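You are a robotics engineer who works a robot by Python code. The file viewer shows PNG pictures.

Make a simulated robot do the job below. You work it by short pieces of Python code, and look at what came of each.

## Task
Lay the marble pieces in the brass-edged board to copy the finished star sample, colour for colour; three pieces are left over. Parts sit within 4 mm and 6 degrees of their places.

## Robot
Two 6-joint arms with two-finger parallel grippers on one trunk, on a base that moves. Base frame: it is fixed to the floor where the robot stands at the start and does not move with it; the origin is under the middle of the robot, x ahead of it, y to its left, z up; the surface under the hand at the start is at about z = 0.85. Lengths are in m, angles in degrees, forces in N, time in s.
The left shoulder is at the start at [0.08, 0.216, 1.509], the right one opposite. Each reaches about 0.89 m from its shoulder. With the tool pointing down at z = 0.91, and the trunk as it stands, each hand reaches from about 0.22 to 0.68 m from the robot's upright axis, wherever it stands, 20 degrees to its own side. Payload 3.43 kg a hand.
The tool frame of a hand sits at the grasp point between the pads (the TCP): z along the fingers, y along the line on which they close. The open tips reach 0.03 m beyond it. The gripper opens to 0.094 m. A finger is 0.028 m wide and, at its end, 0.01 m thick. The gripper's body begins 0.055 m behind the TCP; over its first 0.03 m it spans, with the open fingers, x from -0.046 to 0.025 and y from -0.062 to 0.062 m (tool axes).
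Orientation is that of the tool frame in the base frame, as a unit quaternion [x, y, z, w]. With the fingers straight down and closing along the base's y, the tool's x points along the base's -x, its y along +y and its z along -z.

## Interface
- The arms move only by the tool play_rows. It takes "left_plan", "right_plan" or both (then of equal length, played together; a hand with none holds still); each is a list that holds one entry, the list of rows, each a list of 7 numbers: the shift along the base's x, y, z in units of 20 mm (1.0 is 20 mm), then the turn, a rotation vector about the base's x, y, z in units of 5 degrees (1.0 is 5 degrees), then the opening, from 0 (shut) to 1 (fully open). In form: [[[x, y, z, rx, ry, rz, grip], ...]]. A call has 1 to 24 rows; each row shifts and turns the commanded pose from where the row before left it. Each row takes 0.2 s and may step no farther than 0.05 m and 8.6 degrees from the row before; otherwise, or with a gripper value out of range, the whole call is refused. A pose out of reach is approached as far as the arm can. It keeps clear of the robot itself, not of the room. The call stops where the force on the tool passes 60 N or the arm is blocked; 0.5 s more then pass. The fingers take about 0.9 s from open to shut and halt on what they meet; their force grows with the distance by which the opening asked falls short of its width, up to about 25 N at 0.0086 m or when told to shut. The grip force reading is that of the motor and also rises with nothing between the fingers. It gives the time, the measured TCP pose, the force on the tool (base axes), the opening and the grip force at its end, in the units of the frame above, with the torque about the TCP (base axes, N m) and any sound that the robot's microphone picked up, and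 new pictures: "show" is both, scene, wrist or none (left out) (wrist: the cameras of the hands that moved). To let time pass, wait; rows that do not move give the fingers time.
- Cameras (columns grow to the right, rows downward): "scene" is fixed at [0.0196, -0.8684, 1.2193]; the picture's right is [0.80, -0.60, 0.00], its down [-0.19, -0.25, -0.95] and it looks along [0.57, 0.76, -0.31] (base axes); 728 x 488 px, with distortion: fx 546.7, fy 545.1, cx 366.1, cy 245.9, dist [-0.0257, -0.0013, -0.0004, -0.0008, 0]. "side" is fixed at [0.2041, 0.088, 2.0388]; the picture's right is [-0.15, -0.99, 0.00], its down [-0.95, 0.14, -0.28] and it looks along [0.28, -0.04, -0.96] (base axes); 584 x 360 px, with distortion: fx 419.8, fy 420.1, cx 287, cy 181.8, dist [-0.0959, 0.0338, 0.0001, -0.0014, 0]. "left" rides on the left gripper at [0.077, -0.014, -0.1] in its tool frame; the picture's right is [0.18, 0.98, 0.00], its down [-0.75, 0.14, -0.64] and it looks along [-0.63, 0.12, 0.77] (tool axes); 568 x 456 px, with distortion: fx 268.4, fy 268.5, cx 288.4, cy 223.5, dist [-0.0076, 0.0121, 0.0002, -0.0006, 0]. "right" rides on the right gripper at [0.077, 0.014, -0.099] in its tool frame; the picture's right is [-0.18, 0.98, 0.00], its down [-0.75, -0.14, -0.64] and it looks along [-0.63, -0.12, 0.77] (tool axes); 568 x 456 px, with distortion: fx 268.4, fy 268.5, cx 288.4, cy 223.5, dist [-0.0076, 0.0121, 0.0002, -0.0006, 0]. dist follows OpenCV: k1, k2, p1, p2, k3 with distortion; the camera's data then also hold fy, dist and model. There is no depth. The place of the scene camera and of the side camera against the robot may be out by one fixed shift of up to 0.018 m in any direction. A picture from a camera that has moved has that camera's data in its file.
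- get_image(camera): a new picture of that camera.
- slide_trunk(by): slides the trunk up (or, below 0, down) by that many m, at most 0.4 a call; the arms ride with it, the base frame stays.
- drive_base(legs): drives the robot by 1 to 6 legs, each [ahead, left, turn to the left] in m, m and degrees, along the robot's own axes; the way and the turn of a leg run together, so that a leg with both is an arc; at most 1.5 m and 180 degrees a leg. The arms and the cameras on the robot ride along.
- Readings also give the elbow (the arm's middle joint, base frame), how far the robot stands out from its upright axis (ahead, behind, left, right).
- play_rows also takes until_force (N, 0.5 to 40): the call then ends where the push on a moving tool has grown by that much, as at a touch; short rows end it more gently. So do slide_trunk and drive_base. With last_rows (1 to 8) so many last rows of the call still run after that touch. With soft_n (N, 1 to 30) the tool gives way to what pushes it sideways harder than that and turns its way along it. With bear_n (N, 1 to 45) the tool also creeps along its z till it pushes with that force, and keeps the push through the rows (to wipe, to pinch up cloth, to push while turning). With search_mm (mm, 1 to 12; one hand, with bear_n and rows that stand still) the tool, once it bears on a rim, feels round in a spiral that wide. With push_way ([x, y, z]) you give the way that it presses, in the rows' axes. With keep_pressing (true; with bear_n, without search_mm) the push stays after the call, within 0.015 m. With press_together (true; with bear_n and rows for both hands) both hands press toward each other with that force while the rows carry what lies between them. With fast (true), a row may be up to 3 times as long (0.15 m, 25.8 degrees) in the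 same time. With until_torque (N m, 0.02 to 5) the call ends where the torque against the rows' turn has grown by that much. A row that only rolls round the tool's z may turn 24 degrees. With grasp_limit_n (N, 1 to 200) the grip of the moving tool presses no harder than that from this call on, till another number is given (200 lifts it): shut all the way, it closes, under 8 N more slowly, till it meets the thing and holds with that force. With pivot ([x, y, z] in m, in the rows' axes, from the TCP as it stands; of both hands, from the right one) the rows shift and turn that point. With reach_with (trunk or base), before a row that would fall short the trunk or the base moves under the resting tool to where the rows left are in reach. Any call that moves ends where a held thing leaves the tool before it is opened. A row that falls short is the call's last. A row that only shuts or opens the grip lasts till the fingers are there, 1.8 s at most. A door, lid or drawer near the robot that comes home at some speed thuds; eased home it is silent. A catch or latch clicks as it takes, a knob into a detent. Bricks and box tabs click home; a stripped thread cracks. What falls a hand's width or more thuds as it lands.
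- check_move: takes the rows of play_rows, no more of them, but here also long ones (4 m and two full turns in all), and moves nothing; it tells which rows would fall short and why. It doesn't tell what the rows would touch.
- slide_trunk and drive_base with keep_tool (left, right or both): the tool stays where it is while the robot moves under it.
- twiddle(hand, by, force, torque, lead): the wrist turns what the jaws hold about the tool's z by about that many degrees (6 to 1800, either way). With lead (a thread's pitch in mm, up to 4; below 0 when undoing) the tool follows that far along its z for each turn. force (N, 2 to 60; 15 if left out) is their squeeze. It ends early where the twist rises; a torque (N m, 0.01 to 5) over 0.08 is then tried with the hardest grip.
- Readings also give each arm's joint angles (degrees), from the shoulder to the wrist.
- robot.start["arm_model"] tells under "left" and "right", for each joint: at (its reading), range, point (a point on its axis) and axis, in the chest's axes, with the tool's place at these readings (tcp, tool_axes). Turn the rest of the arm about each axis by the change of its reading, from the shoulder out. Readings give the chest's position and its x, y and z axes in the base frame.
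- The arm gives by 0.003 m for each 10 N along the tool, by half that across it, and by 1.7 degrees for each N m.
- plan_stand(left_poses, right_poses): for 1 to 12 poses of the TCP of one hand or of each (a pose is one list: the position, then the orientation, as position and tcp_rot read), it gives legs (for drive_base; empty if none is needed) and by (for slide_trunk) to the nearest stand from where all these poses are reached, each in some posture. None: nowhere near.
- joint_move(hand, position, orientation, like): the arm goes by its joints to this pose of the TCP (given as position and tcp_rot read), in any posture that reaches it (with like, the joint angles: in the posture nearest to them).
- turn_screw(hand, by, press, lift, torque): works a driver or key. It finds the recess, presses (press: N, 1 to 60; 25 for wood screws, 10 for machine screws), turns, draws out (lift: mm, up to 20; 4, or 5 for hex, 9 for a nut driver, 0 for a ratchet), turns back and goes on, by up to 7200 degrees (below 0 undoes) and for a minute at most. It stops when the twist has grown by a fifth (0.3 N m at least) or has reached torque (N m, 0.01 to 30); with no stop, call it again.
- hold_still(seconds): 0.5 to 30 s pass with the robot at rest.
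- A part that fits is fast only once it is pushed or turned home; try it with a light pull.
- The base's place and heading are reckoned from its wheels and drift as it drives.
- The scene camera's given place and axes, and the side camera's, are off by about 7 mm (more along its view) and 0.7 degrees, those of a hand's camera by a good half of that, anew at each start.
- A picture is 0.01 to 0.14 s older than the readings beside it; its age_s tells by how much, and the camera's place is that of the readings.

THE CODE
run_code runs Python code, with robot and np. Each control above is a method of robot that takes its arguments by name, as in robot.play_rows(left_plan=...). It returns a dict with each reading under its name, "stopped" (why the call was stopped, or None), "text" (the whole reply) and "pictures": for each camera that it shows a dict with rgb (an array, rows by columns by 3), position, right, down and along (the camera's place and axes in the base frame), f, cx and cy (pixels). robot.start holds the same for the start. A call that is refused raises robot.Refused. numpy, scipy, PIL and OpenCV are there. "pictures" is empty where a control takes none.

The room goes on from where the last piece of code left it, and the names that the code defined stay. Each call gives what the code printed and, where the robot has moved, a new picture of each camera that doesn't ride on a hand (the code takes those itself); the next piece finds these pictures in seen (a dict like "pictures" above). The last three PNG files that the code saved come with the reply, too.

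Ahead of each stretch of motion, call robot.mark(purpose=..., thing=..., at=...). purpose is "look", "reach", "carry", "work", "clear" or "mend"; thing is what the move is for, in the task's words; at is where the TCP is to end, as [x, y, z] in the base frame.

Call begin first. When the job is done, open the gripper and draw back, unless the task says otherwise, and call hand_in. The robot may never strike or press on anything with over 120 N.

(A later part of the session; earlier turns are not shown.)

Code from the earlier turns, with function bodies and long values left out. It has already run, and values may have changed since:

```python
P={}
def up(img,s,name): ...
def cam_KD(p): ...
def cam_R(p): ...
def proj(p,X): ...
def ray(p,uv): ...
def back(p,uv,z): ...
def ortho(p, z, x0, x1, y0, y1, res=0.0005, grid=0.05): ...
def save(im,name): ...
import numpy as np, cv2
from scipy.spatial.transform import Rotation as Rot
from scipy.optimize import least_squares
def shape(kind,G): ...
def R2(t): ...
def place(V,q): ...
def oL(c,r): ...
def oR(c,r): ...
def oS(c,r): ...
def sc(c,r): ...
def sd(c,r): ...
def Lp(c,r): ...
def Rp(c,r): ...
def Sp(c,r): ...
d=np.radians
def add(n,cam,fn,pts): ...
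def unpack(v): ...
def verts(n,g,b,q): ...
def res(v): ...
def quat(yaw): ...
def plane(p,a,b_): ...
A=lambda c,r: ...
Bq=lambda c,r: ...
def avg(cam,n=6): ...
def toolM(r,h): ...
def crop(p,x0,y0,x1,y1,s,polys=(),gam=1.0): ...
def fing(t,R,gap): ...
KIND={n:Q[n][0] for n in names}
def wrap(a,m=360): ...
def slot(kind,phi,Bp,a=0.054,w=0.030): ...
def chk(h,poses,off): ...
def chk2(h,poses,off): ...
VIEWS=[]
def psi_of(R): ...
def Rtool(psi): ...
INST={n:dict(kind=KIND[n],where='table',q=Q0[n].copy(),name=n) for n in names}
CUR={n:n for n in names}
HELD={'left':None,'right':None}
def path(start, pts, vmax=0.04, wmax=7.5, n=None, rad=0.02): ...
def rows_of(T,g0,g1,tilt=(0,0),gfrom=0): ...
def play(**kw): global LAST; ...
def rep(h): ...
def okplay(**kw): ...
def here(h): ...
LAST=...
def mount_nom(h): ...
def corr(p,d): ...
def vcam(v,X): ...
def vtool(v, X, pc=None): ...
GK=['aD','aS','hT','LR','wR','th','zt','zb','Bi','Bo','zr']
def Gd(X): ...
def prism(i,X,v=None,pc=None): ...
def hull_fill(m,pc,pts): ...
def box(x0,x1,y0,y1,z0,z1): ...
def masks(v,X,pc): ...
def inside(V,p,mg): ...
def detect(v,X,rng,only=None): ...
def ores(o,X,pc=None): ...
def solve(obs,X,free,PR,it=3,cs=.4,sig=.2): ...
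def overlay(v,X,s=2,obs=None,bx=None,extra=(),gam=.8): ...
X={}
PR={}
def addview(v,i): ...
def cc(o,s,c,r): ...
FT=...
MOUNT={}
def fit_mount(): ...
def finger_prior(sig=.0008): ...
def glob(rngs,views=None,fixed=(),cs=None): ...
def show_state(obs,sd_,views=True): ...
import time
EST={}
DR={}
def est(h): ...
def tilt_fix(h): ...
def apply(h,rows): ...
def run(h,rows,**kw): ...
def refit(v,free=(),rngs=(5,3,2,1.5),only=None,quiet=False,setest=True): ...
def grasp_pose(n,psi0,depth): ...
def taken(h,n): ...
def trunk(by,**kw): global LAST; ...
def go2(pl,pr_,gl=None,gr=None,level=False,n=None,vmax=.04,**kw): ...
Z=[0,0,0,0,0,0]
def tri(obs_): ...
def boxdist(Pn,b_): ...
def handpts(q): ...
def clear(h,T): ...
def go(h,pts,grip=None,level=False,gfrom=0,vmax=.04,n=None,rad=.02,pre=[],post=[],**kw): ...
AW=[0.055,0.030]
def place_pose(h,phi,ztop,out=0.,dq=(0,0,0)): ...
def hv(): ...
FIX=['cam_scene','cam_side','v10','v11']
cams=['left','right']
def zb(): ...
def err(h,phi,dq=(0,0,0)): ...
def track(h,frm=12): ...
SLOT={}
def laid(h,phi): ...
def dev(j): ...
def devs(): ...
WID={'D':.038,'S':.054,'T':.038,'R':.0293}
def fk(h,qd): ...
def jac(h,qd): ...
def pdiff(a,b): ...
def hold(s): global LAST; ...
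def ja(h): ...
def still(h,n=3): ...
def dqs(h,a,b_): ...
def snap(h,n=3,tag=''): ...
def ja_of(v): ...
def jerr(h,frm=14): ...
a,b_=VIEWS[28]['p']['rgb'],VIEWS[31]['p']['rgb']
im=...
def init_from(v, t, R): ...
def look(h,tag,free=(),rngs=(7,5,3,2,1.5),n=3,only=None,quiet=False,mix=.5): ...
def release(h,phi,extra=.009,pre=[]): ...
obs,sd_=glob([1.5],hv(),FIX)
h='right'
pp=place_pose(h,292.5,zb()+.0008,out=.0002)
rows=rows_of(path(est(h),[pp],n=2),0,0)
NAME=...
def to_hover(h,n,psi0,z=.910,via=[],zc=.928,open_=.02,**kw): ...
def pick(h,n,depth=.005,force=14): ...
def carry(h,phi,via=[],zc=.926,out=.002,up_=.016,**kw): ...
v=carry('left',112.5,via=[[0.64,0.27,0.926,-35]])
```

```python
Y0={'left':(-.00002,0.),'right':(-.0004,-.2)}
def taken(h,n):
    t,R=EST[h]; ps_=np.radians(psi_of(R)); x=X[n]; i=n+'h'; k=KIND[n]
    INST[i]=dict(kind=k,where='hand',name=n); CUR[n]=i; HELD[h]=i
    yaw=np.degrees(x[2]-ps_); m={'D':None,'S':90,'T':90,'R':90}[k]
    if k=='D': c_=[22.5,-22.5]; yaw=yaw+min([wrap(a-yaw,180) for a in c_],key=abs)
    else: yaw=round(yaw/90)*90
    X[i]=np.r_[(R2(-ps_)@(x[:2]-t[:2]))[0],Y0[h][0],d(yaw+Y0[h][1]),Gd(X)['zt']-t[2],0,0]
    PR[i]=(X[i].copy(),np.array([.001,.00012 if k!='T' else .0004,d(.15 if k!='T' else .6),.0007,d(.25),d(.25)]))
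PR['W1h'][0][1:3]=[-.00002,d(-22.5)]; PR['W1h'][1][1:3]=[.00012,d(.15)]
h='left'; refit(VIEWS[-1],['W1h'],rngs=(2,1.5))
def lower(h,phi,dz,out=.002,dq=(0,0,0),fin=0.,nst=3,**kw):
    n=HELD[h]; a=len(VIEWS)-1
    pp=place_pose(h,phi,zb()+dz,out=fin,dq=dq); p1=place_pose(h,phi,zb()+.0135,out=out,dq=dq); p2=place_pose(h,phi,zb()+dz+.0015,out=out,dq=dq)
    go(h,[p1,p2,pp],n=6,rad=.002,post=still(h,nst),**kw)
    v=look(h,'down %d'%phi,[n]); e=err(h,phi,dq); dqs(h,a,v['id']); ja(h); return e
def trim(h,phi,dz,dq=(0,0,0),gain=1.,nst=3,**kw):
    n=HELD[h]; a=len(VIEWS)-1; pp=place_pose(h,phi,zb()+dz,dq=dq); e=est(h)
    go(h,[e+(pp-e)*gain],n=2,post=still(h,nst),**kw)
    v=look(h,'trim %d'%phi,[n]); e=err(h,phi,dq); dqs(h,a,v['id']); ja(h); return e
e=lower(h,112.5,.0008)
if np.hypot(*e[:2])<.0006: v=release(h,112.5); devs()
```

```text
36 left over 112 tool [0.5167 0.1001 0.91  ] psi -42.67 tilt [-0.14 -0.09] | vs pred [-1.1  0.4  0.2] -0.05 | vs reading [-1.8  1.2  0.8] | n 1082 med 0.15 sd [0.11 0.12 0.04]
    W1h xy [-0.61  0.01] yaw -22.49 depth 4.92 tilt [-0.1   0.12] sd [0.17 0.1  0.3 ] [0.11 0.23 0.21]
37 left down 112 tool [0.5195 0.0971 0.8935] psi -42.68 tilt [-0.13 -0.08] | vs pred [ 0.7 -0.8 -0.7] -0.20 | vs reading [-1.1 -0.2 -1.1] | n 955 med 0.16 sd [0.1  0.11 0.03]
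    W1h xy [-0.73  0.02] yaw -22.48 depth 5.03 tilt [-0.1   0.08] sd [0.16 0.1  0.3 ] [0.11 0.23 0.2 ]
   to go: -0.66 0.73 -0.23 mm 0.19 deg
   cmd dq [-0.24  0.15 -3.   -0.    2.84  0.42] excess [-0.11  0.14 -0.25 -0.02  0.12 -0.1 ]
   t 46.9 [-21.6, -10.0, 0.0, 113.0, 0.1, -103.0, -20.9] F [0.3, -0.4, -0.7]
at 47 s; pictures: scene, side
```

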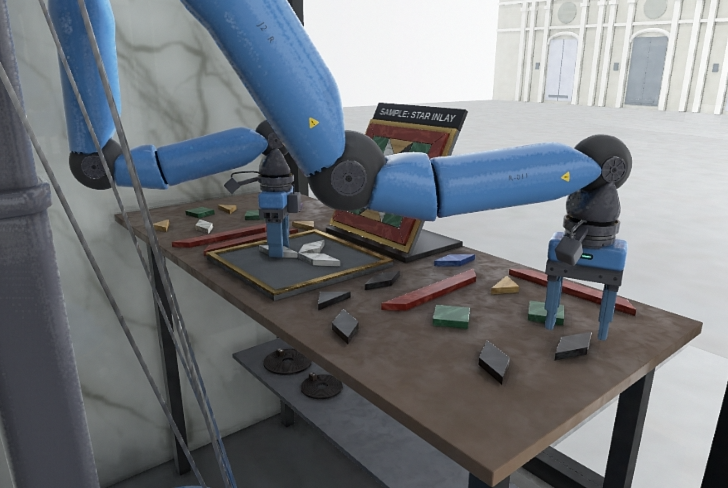

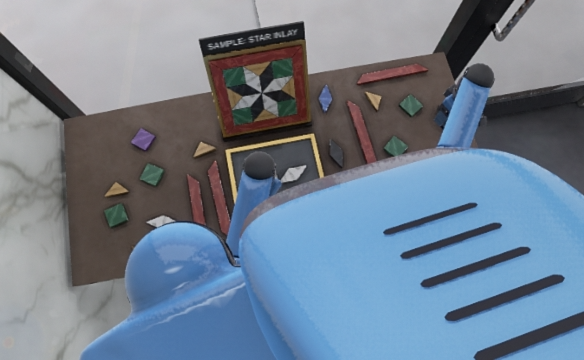

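```python
h='left'; pp=place_pose(h,112.5,zb()+.0004); e=est(h); a=len(VIEWS)-1
rows=rows_of(path(e,[e+(pp-e)*.5],n=2),0,0)
v=release(h,112.5,pre=rows+still(h,2)); dqs(h,a,v['id']); devs()
to_hover('left','W3',58)
pick('left','W3')
v=carry('left',202.5); save(overlay(v,X,obs=v['obs']),'a.png')
```

```text
before [ 0.25 -0.41 -0.09]
38 left let go W1b tool [0.5191 0.0977 0.8935] psi -42.68 tilt [-0.16 -0.06] | vs pred [-0.1  0.2 -0.1] -0.09 | vs reading [-1.7  0.5  0.7] | n 999 med 0.17 sd [0.1  0.11 0.03]
after [ 0.14 -0.24 -0.35]
   cmd dq [ 0.04 -0.07  0.08 -0.   -0.01  0.05] excess [ 0.02 -0.01  0.   -0.   -0.02 -0.11]
W2@22 (-0.5,-0.9) 0.5°; W4@292 (0.0,0.1) -0.3°; W1@112 (0.1,-0.2) -0.4°
39 left over W3 tool [0.4771 0.3999 0.9095] psi 58.42 tilt [ 0.59 -0.04] | vs pred [-0.  -1.  -0.5] 0.40 | vs reading [-0.6 -0.5  0.4] | n 534 med 0.18 sd [0.19 0.21 0.07]
   grasp delta [-0.0001  0.0009 -0.0256 -0.2955]
40 left shut W3 tool [0.4776 0.4    0.8844] psi 57.88 tilt [-0.21 -0.03] | vs pred [ 0.6 -0.7  0.5] -0.24 | vs reading [-0.2 -0.4 -0. ] | n 572 med 0.23 sd [0.21 0.19 0.06]
    W3h xy [ 0.07 -0.07] yaw 22.45 depth 3.80 tilt [0.05 0.13] sd [0.15 0.05 0.28] [0.07 0.23 0.22]
   gap 0.0376 grip 12.3
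41 left over 202 tool [0.4908 0.0313 0.9107] psi 2.68 tilt [0.06 0.11] | vs pred [-1.1  1.2  0.2] 0.11 | vs reading [-2.1 -0.4  0.4] | n 1516 med 0.16 sd [0.08 0.08 0.03]
    W3h xy [ 0.36 -0.02] yaw 22.47 depth 3.70 tilt [0.09 0.2 ] sd [0.16 0.05 0.29] [0.07 0.24 0.23]
   to go: 2.61 -0.46 -16.07 mm -0.13 deg
at 58 s; pictures: scene, side, a.png
```

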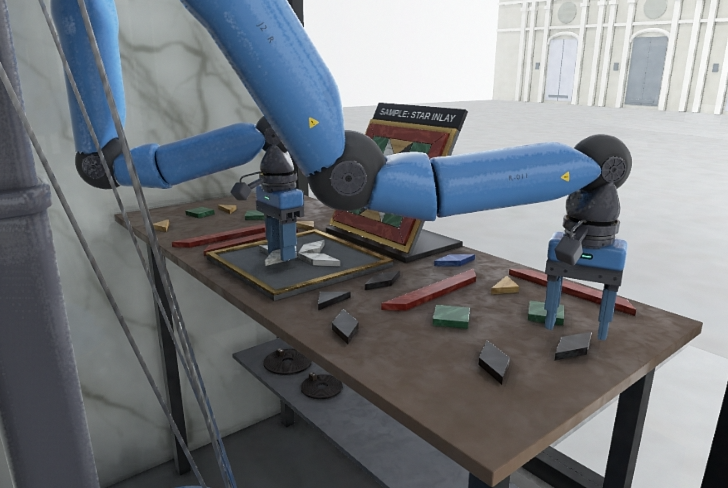

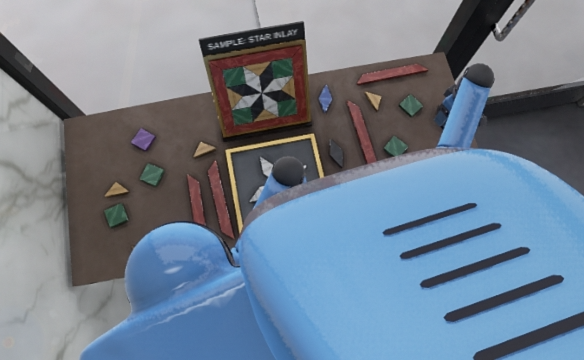

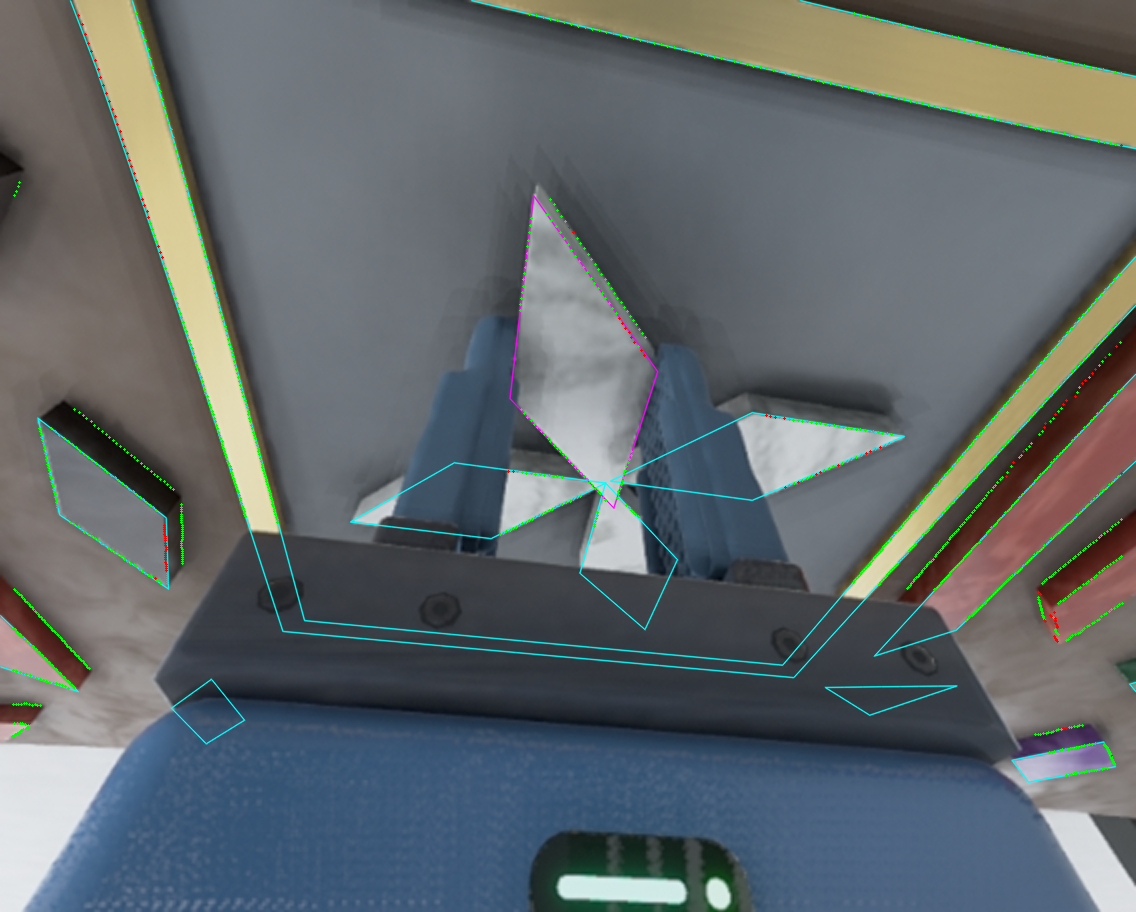

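```python
_corr=corr
def corr(p,d_):
    q=_corr(p,d_[:6])
    if len(d_)>6:
        q['f']=p['f']*(1+d_[6]); q['fy']=p['fy']*(1+d_[6]); q['cx']=p['cx']+d_[7]*300; q['cy']=p['cy']+d_[8]*300; q['dist']=p['dist']+np.array([d_[9],0,0,0,0])
    return q
def vcam(v,X):
    p=v.get('p0') or v.setdefault('p0',corr(v['p'],np.zeros(6)))
    dd=X['cam_'+v['cam']].copy(); dd[:6]+=X['v%d'%v['id']]
    q=corr(p,dd)
    if v['epoch']==0:
        e=X['e0']; Rz=cv2.Rodrigues(np.array([0,0,e[2]]))[0]; o=np.array([.5,0,0])
        q['position']=Rz@(q['position']-o)+o+[e[0],e[1],0]; q['R']=q['R']@Rz.T; q['right'],q['down'],q['along']=q['R']
    return q
for h in cams:
    k='cam_'+h; X[k]=np.r_[X[k],np.zeros(4)]; PR[k]=(np.r_[PR[k][0],np.zeros(4)],np.r_[PR[k][1],.004,.004,.004,.004])
def fit_mount():
    for h in('left','right'):
        tm,Rm=mount_nom(h); cr=X['cam_'+h]; Rt=Rm@cv2.Rodrigues(cr[3:6])[0]; t0=tm+Rm@cr[:3]
        def rs(z):
            pc=corr(P[h],cr); pc['position']=z[:3]; pc['right'],pc['down'],pc['along']=Rt.T
            return np.concatenate([proj(pc,[a*z[3],b_*g_/2,.03])-uv for (a,b_,g_),uv in FT[h]])
        s=least_squares(rs,np.r_[t0,.0125]); MOUNT[h]=(s.x[:3],Rt)
        print(h,'nominal',tm.round(4),'by BA',t0.round(4),'by fingers',s.x.round(4),s.fun.round(1))
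def show_state(obs,sd_,views=False):
    print({k:(round(x*1000,2),round(s*1000,2)) for k,x,s in zip(GK,X['G'].tolist(),sd_['G'].tolist())})
    print('B',X['B'][:2].round(4),np.degrees(X['B'][2]).round(2),'med',np.median(np.abs(np.concatenate([ores(o,X) for o in obs]))).round(3))
    for k in cams: x=X['cam_'+k]; s=sd_['cam_'+k]; print(k,(x[:3]*1000).round(1),np.degrees(x[3:6]).round(2),x[6:].round(4),'sd',s[6:].round(4))
for v in VIEWS[:10]: PR['v%d'%v['id']][1][:3]=.0008
t0=time.time(); obs,sd_=glob([2],hv(),FIX); show_state(obs,sd_); fit_mount(); devs(); print(time.time()-t0)
for i in('W2h','W4h','W1h','W3h'):
    v=[v for v in VIEWS if v['tag']=='shut '+i[:2]][0]; print(i,(X[i][:2]*1000).round(2),np.degrees(X[i][2]).round(2),'depth',((X[i][3]+.03)*1000).round(2),'by tool z',((Gd(X)['zt']-vtool(v,X)[0][2]+.03)*1000).round(2))
save(overlay(VIEWS[41],X,obs=obs),'a.png')
```

```text
{'aD': (53.72, 0.04), 'aS': (54.13, 0.05), 'hT': (37.81, 0.06), 'LR': (245.4, 0.47), 'wR': (29.22, 0.06), 'th': (11.4, 0.04), 'zt': (859.14, 0.58), 'zb': (868.8, 0.58), 'Bi': (248.69, 0.18), 'Bo': (272.64, 0.19), 'zr': (861.79, 0.58)}
B [0.5399 0.0521] 2.57 med 0.115
left [-0.2 -4.1 -1. ] [-0.18 -0.39  0.33] [-0.0011 -0.0007 -0.0025 -0.0013] sd [0.0014 0.0004 0.0011 0.0004]
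right [-0.7  1.2 15.5] [-0.16 -0.09 -0.13] [ 0.0007 -0.0016  0.0015 -0.0004] sd [0.0018 0.0009 0.0015 0.0008]
left nominal [ 0.0768 -0.0149 -0.0986] by BA [ 0.0805 -0.0157 -0.0967] by fingers [ 0.0797 -0.0155 -0.0962  0.0138] [-0.   0.1 -0.1 -0.1  0.1  0.1]
right nominal [ 0.0789  0.0144 -0.0994] by BA [ 0.0683  0.0117 -0.0883] by fingers [ 0.0662  0.0113 -0.0884  0.0132] [ 0.2 -0.  -0.1  0.3 -0.1 -0.   0.1 -0.2]
W2@22 (-0.7,-0.9) 0.5°; W4@292 (-0.2,0.3) -0.3°; W1@112 (0.3,-0.2) -0.4°
10.430034160614014
W2h [-0.44  0.03] 22.48 depth 6.17 by tool z 6.2
W4h [-0.45 -0.13] -22.64 depth 4.76 by tool z 3.76
W1h [-0.74  0.1 ] -22.4 depth 5.75 by tool z 4.95
W3h [0.23 0.04] 22.45 depth 4.36 by tool z 4.05
at 58 s; pictures: a.png
```

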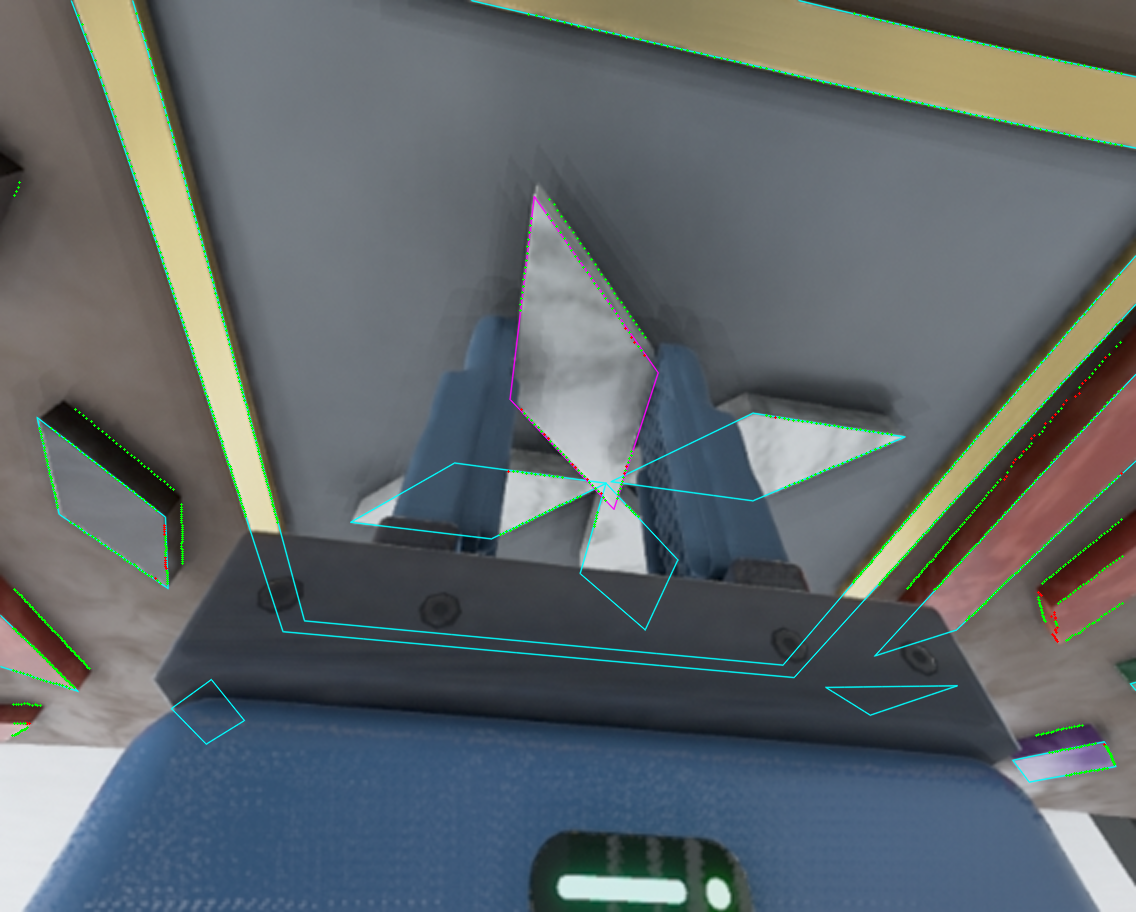

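```python
refit(VIEWS[29],['W4h'],rngs=(2,1.5),setest=False); Y0['right']=(X['W4h'][1],np.degrees(X['W4h'][2])+22.5); print(Y0)
h='left'; PR['W3h'][0][3]=-.03+.0041; PR['W3h'][1][3]=.0004; refit(VIEWS[41],['W3h'],rngs=(2,1.5))
LEAD={'left':np.array([.12,.15,.22,0,.07,0]),'right':np.zeros(6)}
def comp(h,pp):
    J=jac(h,LAST[h+'_joint angles']); e=pp-est(h); dq_=np.linalg.solve(J,np.r_[e[:3]*1000,0,0,e[3]])
    x=J@(np.sign(dq_)*np.minimum(LEAD[h],np.abs(dq_)*.4)); return np.r_[x[:3]/1000,0]
def lower(h,phi,dz,out=.002,dq=(0,0,0),fin=0.,nst=3,zin=.0015,**kw):
    n=HELD[h]; a=len(VIEWS)-1
    pp=place_pose(h,phi,zb()+dz,out=fin,dq=dq); p1=place_pose(h,phi,zb()+.0135,out=out,dq=dq); p2=place_pose(h,phi,zb()+dz+zin,out=out,dq=dq)
    c_=comp(h,pp); print('   comp',(c_*1000).round(2))
    go(h,[p1-c_*.5,p2-c_,pp-c_],n=6,rad=.002,post=still(h,nst),**kw)
    v=look(h,'down %d'%phi,[n]); e=err(h,phi,dq); dqs(h,a,v['id']); ja(h); return e
e=lower(h,202.5,.0008,dq=(-.0002,0,0))
if np.hypot(*e[:2])<.0006: v=release(h,202.5); devs()
```

```text
29 right trim 292 tool [0.5612 0.0051 0.8953] psi -42.16 tilt [ 0.32 -0.24] | vs pred [-0.6 -0.5  0.1] 0.11 | vs reading [-1.5  0.8  0.2] | n 601 med 0.11 sd [0.11 0.12 0.05]
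    W4h xy [-0.43 -0.38] yaw -22.64 depth 5.05 tilt [-0.09  0.03] sd [0.12 0.05 0.24] [0.07 0.23 0.23]
{'left': (-2e-05, 0.0), 'right': (np.float64(-0.0003791497087425726), np.float64(-0.13733247667041937))}
41 left over 202 tool [0.4912 0.031  0.9107] psi 2.65 tilt [0.03 0.14] | vs pred [-0.7  0.9  0.2] 0.07 | vs reading [-1.7 -0.7  0.4] | n 1521 med 0.10 sd [0.08 0.07 0.03]
    W3h xy [ 0.27 -0.04] yaw 22.52 depth 3.82 tilt [0.1  0.16] sd [0.14 0.05 0.25] [0.07 0.24 0.22]
   comp [-0.25  0.65 -1.35  0.  ]
42 left down 202 tool [0.4937 0.0296 0.8965] psi 2.66 tilt [0.04 0.17] | vs pred [ 0.1 -0.3 -0.6] 0.11 | vs reading [-0.9 -0.6  1.3] | n 1245 med 0.11 sd [0.08 0.07 0.03]
    W3h xy [ 0.19 -0.04] yaw 22.50 depth 3.88 tilt [0.1  0.13] sd [0.14 0.05 0.24] [0.07 0.23 0.22]
   to go: -0.23 0.98 -1.59 mm -0.09 deg
   cmd dq [ 0.11  0.16 -2.6   0.    2.45 -0.19] excess [-0.06  0.03 -0.14 -0.03  0.1   0.16]
   t 59.7 [-35.5, -8.5, 0.0, 112.1, -0.2, -103.6, 38.3] F [-0.3, 0.9, -0.5]
at 60 s; pictures: scene, side
```

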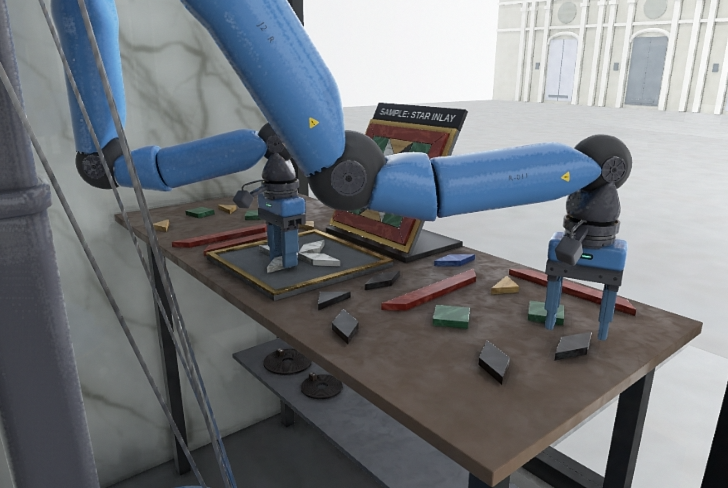

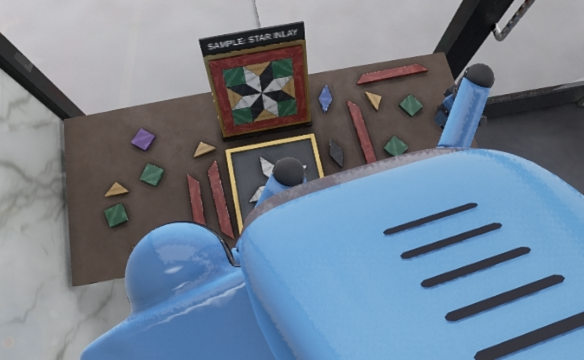

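```python
LEAD['left']=np.array([0,.06,.16,0,.08,0])
def trim_release(h,phi,dz,gain=.7,dq=(0,0,0),nst=2):
    pp=place_pose(h,phi,zb()+dz,dq=dq); e=est(h); a=len(VIEWS)-1
    v=release(h,phi,pre=rows_of(path(e,[e+(pp-e)*gain],n=2),0,0)+still(h,nst)); dqs(h,a,v['id']); return v
v=trim_release('left',202.5,.0005); devs(); save(overlay(v,X,obs=v['obs']),'a.png')
to_hover('left','G2',17)
def pick(h,n,depth=.005,force=14):
    if VIEWS[-1]['tag']!='over '+n: look(h,'over '+n,[n])
    gp=grasp_pose(n,est(h)[3],depth); robot.mark(purpose='reach',thing=NAME[n[0]],at=gp[:3].tolist())
    go(h,[gp+[0,0,.012,0],gp],n=5,rad=.008,level=True,post=[Z+[0]],grasp_limit_n=force)
    taken(h,n); i=n+'h'
    v=look(h,'shut '+n,[i]); dz=Gd(X)['zt']-EST[h][0][2]
    PR[i][0][3]=(dz+PR[i][0][3])/2*.3+dz*.7; PR[i][1][3]=.0004
    print('   gap',LAST[h+'_finger_gap'],'grip',LAST[h+'_gripper_force'],'depth by tool z %.2f'%((dz+.03)*1000))
    if abs(LAST[h+'_finger_gap']-WID[KIND[n]])>.004: raise RuntimeError('grip width')
    return v
v=pick('right','K4',depth=.0045); save(overlay(v,X,obs=v['obs']),'b.png'); save(overlay(VIEWS[-2],X,obs=VIEWS[-2]['obs']),'c.png')
```

```text
before [ 0.02 -0.22  0.03]
43 left let go W3b tool [0.4944 0.0305 0.8965] psi 2.67 tilt [0.03 0.17] | vs pred [0.7 0.2 0.8] 0.06 | vs reading [-0.2 -0.4  0.6] | n 1256 med 0.12 sd [0.08 0.07 0.03]
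after [0.17 0.33 0.16]
   cmd dq [ 0.1  -0.08 -0.06  0.    0.14 -0.17] excess [ 0.12  0.09  0.06  0.01 -0.16 -0.05]
W2@22 (-0.7,-0.9) 0.5°; W4@292 (-0.2,0.3) -0.3°; W1@112 (0.3,-0.2) -0.4°; W3@202 (0.2,0.3) 0.2°
44 left over G2 tool [0.5176 0.5383 0.9103] psi 15.85 tilt [0.12 0.1 ] | vs pred [-1.1 -0.   0.3] -0.26 | vs reading [-0.5 -0.1 -0.8] | n 370 med 0.10 sd [0.26 0.23 0.2 ]
   grasp delta [ 0.0015 -0.0001 -0.0262  0.4524]
45 right over K4 tool [ 0.6697 -0.4913  0.9087] psi 26.65 tilt [0.13 0.37] | vs pred [-0.2 -0.2  0.1] -0.02 | vs reading [-2.4  1.4 -1.6] | n 137 med 0.17 sd [0.28 0.28 0.37]
46 right shut K4 tool [ 0.6709 -0.4894  0.8869] psi 26.73 tilt [-0.07 -0.25] | vs pred [-0.5  1.   2.2] 0.32 | vs reading [-2.5  1.7 -0.1] | n 105 med 0.21 sd [0.7 0.7 0.7]
    K4h xy [ 0.88 -0.39] yaw -22.64 depth 2.75 tilt [-0.02  0.12] sd [0.14 0.05 0.26] [0.07 0.24 0.23]
   gap 0.0375 grip 12.4 depth by tool z 2.29
at 68 s; pictures: scene, side, a.png, b.png, c.png
```

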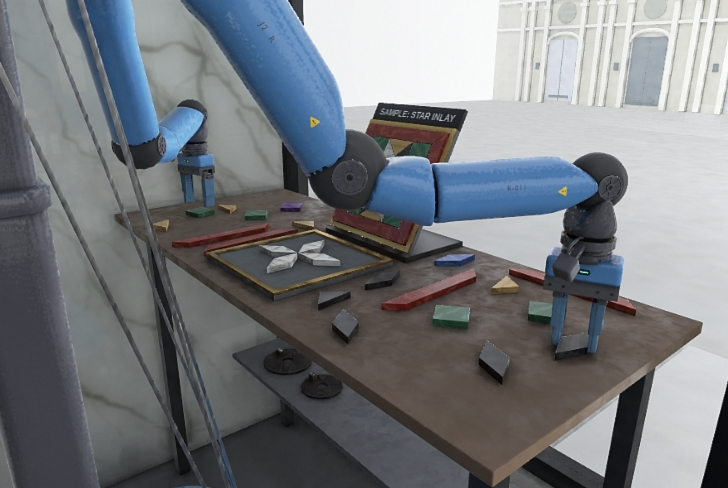

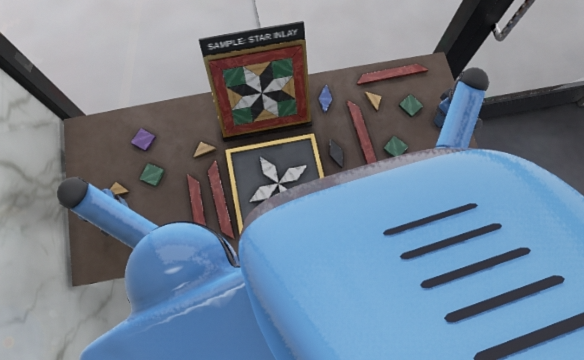

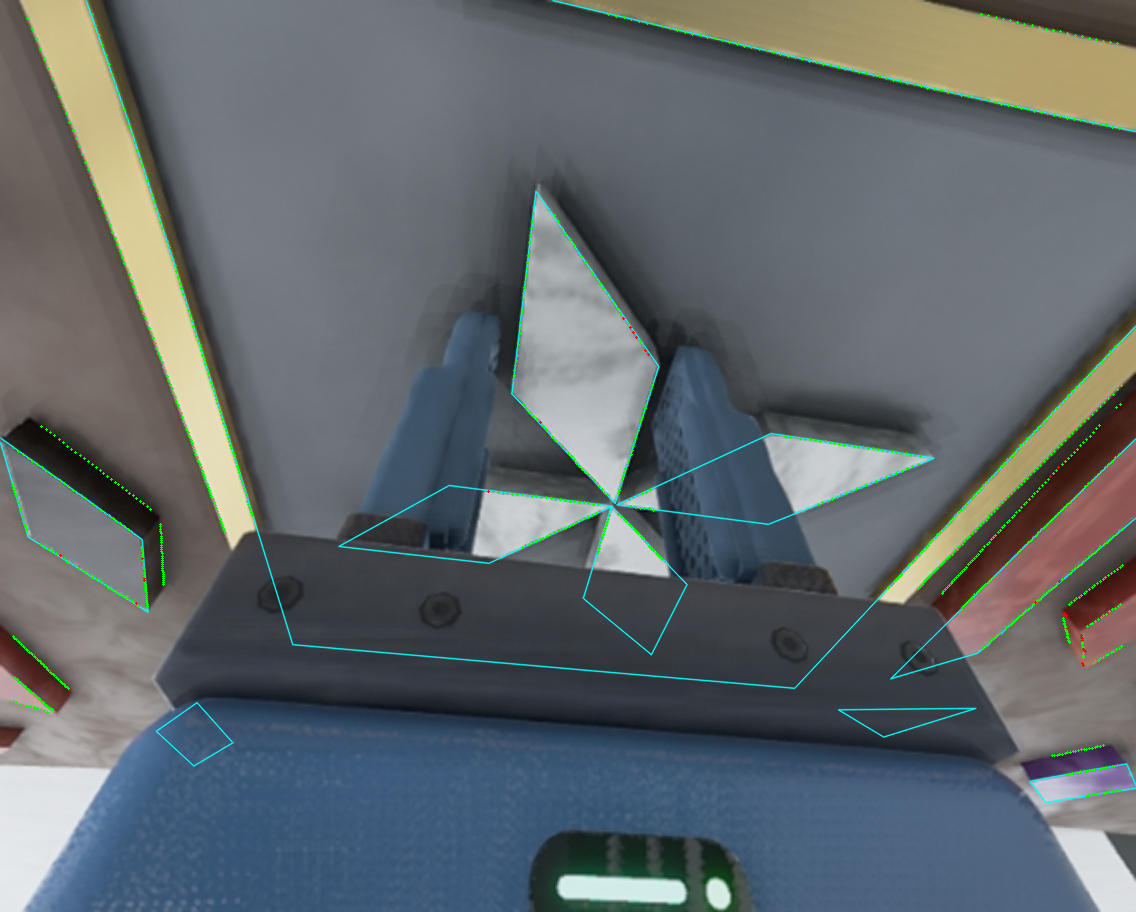

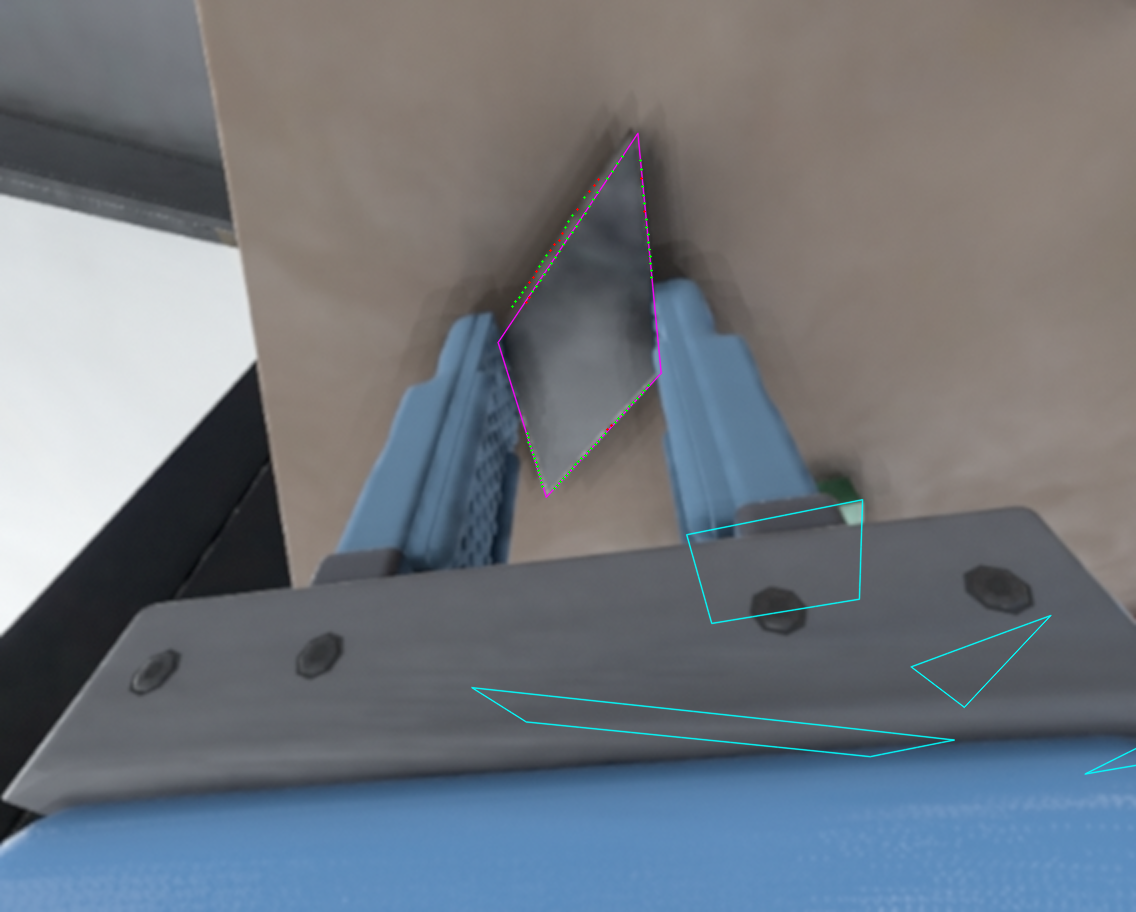

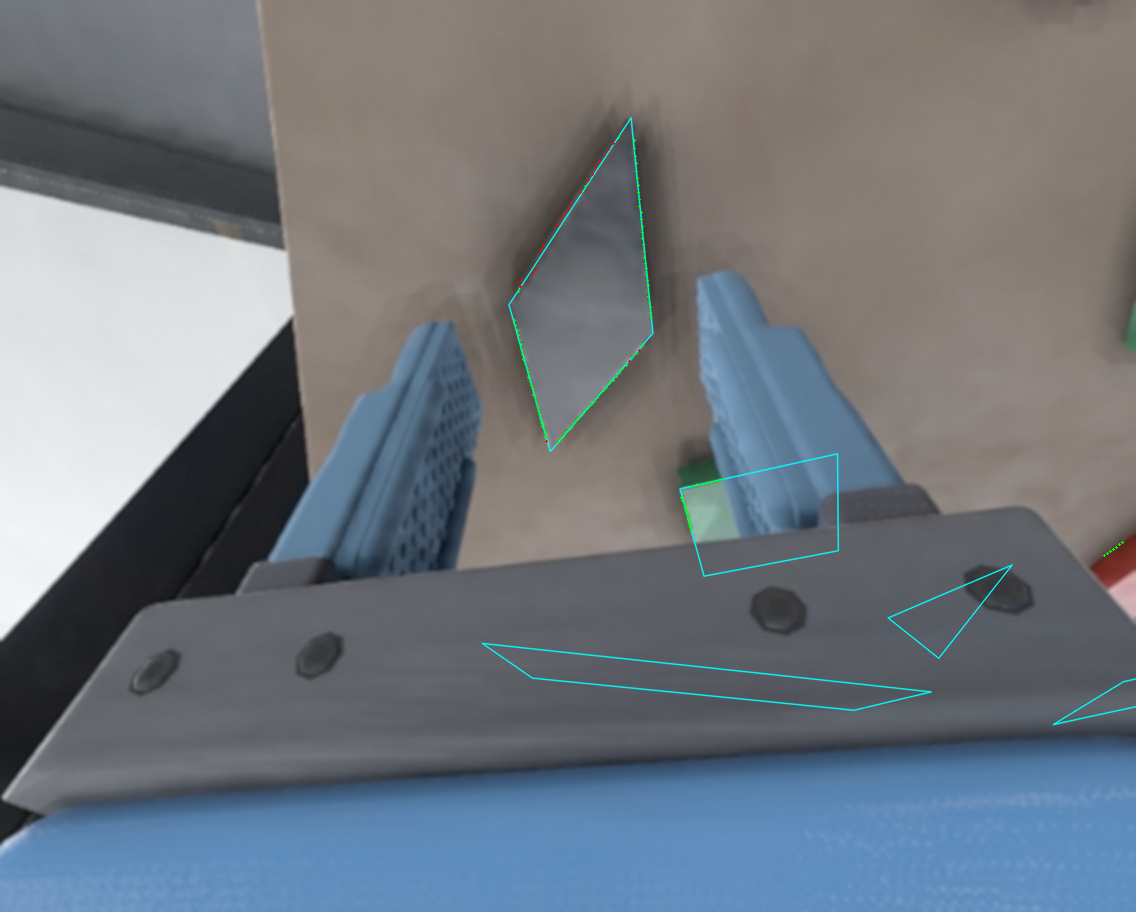

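```python
GT=dict(aD=.05359,aS=.054,hT=.03768,LR=.24537,wR=.029,Bi=.2488,Bo=.2728)
def sepd(A,B_):
    best=-1
    for P_,Q_ in((A,B_),(B_,A)):
        E=np.roll(P_,-1,0)-P_; N=np.c_[E[:,1],-E[:,0]]; N/=np.linalg.norm(N,axis=1,keepdims=True)
        best=max(best,max(((Q_-P_[k])@N[k]).min() for k in range(len(P_))))
    return best
def onboard(): return [j for j in SLOT if CUR[INST[j]['name']]==j]
def gaps(kind,q_,skip=None):
    A=place(shape(kind,GT),q_); g_={j[:2]:sepd(A,place(shape(INST[j]['kind'],GT),X[j])) for j in onboard() if j!=skip}
    g_['rim']=GT['Bi']/2-np.abs((A-X['B'][:2])@R2(X['B'][2])).max()
    return {k:round(float(x)*1000,2) for k,x in g_.items() if x<.006}
def heldq(h):
    x=X[HELD[h]]; t,R=EST[h]; p=R@np.diag([-1.,1,-1])@np.array([x[0],x[1],x[3]])+t; return np.r_[p[:2],x[2]+d(psi_of(R))]
def depth(h): return X[HELD[h]][3]+.03
def status(h): print('   gaps now',gaps(INST[HELD[h]]['kind'],heldq(h)),'tips over tops %.2f'%((EST[h][0][2]-.03-zb())*1000))
v=carry('right',337.5,out=.004,up_=.0165,via=[[0.60,-0.16,0.926,10]]); status('right'); print(gaps('D',slot('D',337.5,X['B'],*AW)))
save(overlay(v,X,obs=v['obs']),'a.png'); save(crop(vcam(v,X),150,20,460,290,4,gam=.7),'b.png')
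```

```text
47 right over 337 tool [0.591  0.031  0.9117] psi 2.66 tilt [-0.03 -0.09] | vs pred [ 0.5 -2.7 -0.8] -0.06 | vs reading [-3.   1.  -0.1] | n 965 med 0.13 sd [0.06 0.08 0.03]
    K4h xy [ 1.1  -0.25] yaw -22.59 depth 2.33 tilt [-0.12  0.12] sd [0.11 0.06 0.26] [0.09 0.24 0.22]
   to go: -4.44 3.96 -15.27 mm 0.00 deg
   gaps now {'W2': 3.94, 'W4': 0.71} tips over tops 12.93
{'W2': -0.29, 'W4': 0.64, 'W1': 1.74, 'W3': 1.94}
at 72 s; pictures: scene, side, a.png, b.png
```

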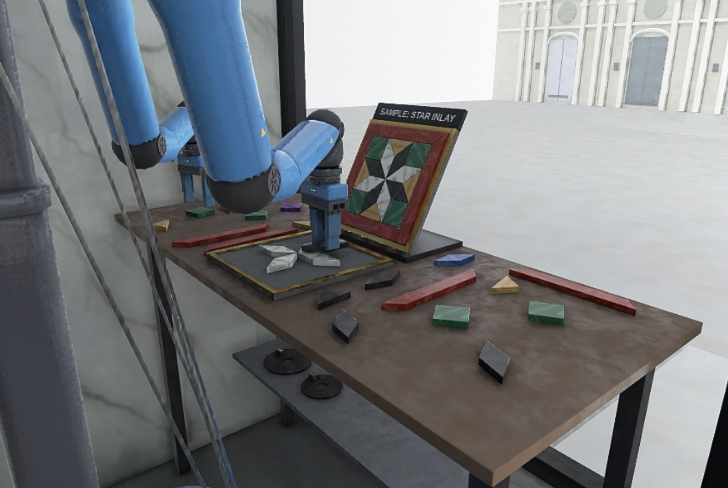

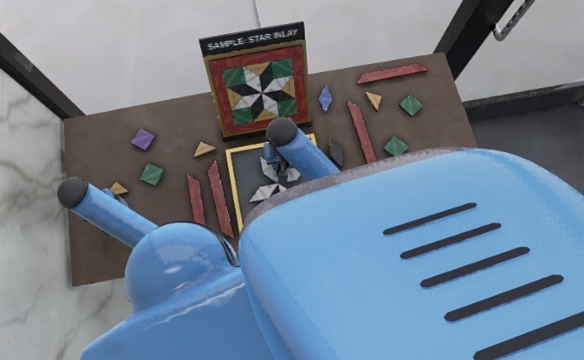

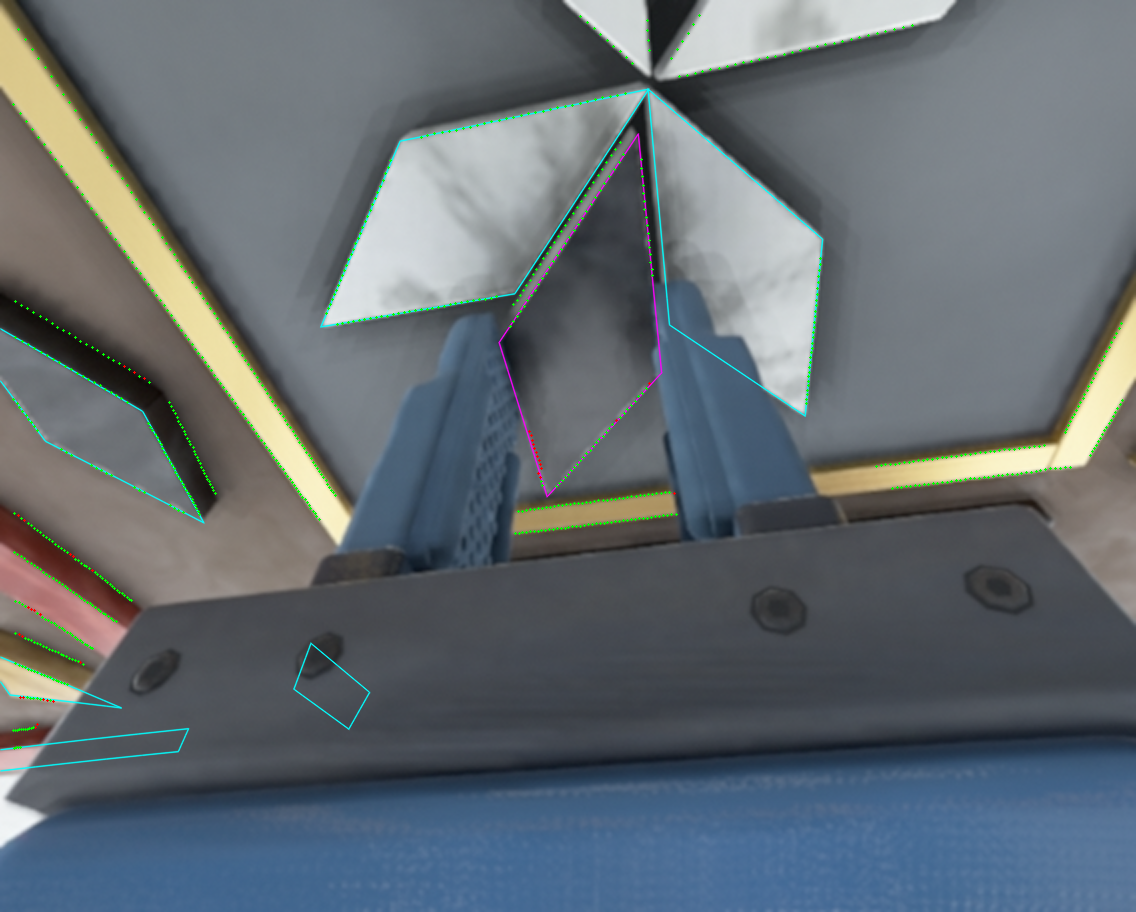

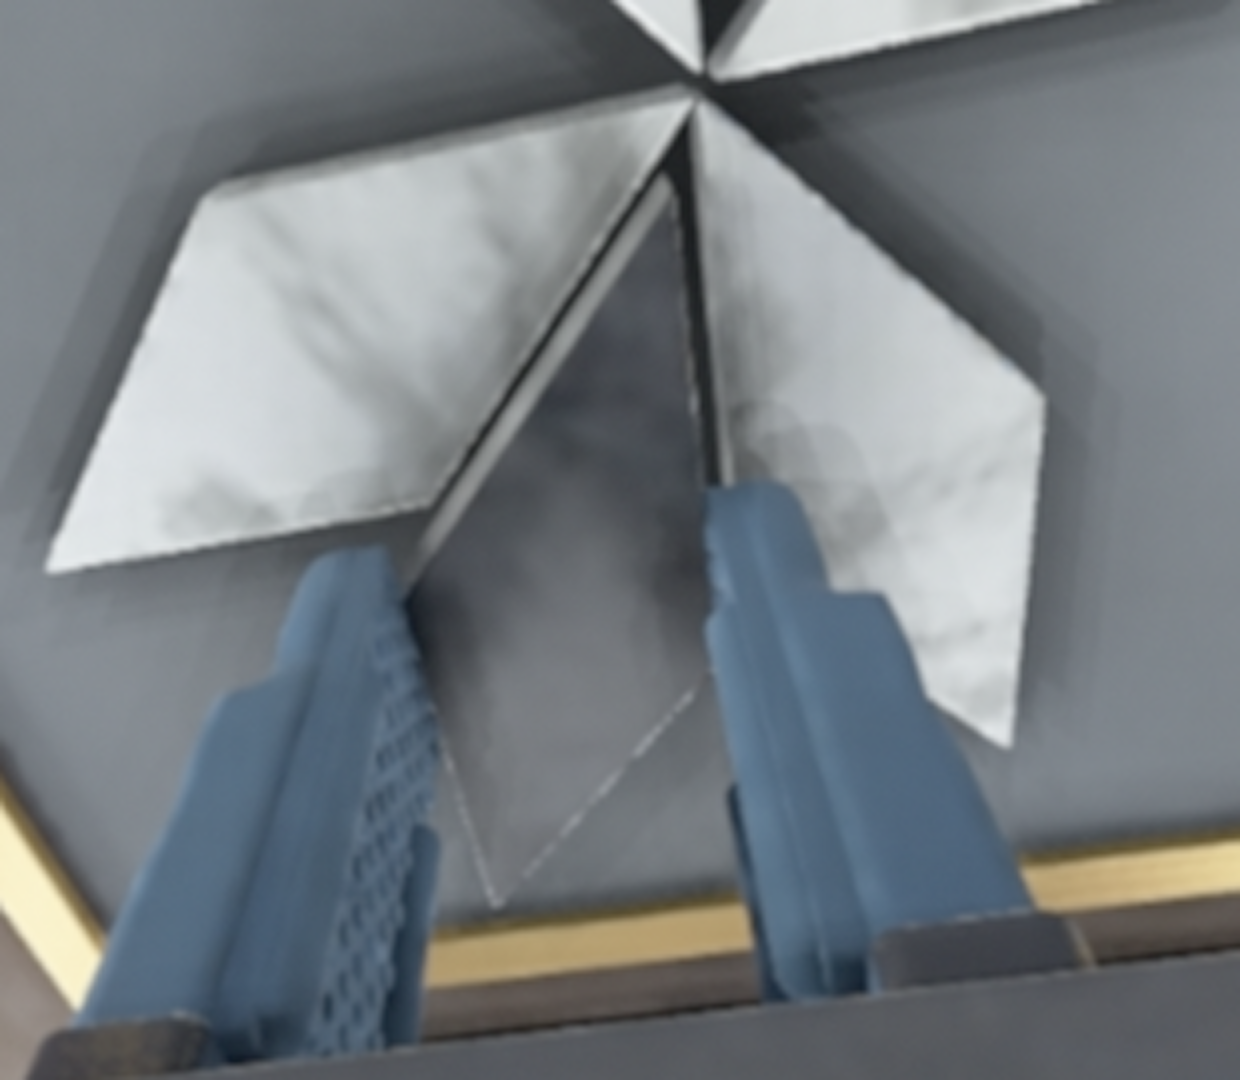

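```python
h='right'
e=lower(h,337.5,depth(h)+.0018,out=.0035,fin=.0007,dq=(0,-.0001,0),until_force=4); status(h)
v=VIEWS[-1]; save(overlay(v,X,obs=v['obs']),'a.png')
```

```text
comp [0. 0. 0. 0.]
STOPPED stopped in row 7 (right hand): the force on the tool changed by as much as was asked; the commanded pose now lies on the row's line, as far along as the tool got
48 right down 337 tool [0.5888 0.0346 0.9022] psi 2.70 tilt [ 0.08 -0.14] | vs pred [ 1.6 -0.   1.6] 0.04 | vs reading [-2.  -1.1 -0. ] | n 762 med 0.16 sd [0.05 0.08 0.04]
    K4h xy [ 1.49 -0.71] yaw -22.40 depth 2.22 tilt [-0.11  0.06] sd [0.14 0.05 0.23] [0.08 0.24 0.23]
   to go: -2.62 0.70 -5.60 mm -0.23 deg
   cmd dq [-0.69 -0.28 -1.62  0.    1.9   0.69] excess [ 0.08  0.19  0.03 -0.11 -0.16 -0.15]
   t 73.8 [-37.7, 11.9, 0.0, 89.7, -0.1, -101.6, 34.8] F [-0.2, 0.3, 1.5]
   gaps now {'W2': 0.9, 'W4': 1.63, 'W1': 4.29, 'W3': 4.57} tips over tops 3.37
at 74 s; pictures: scene, side, a.png
```

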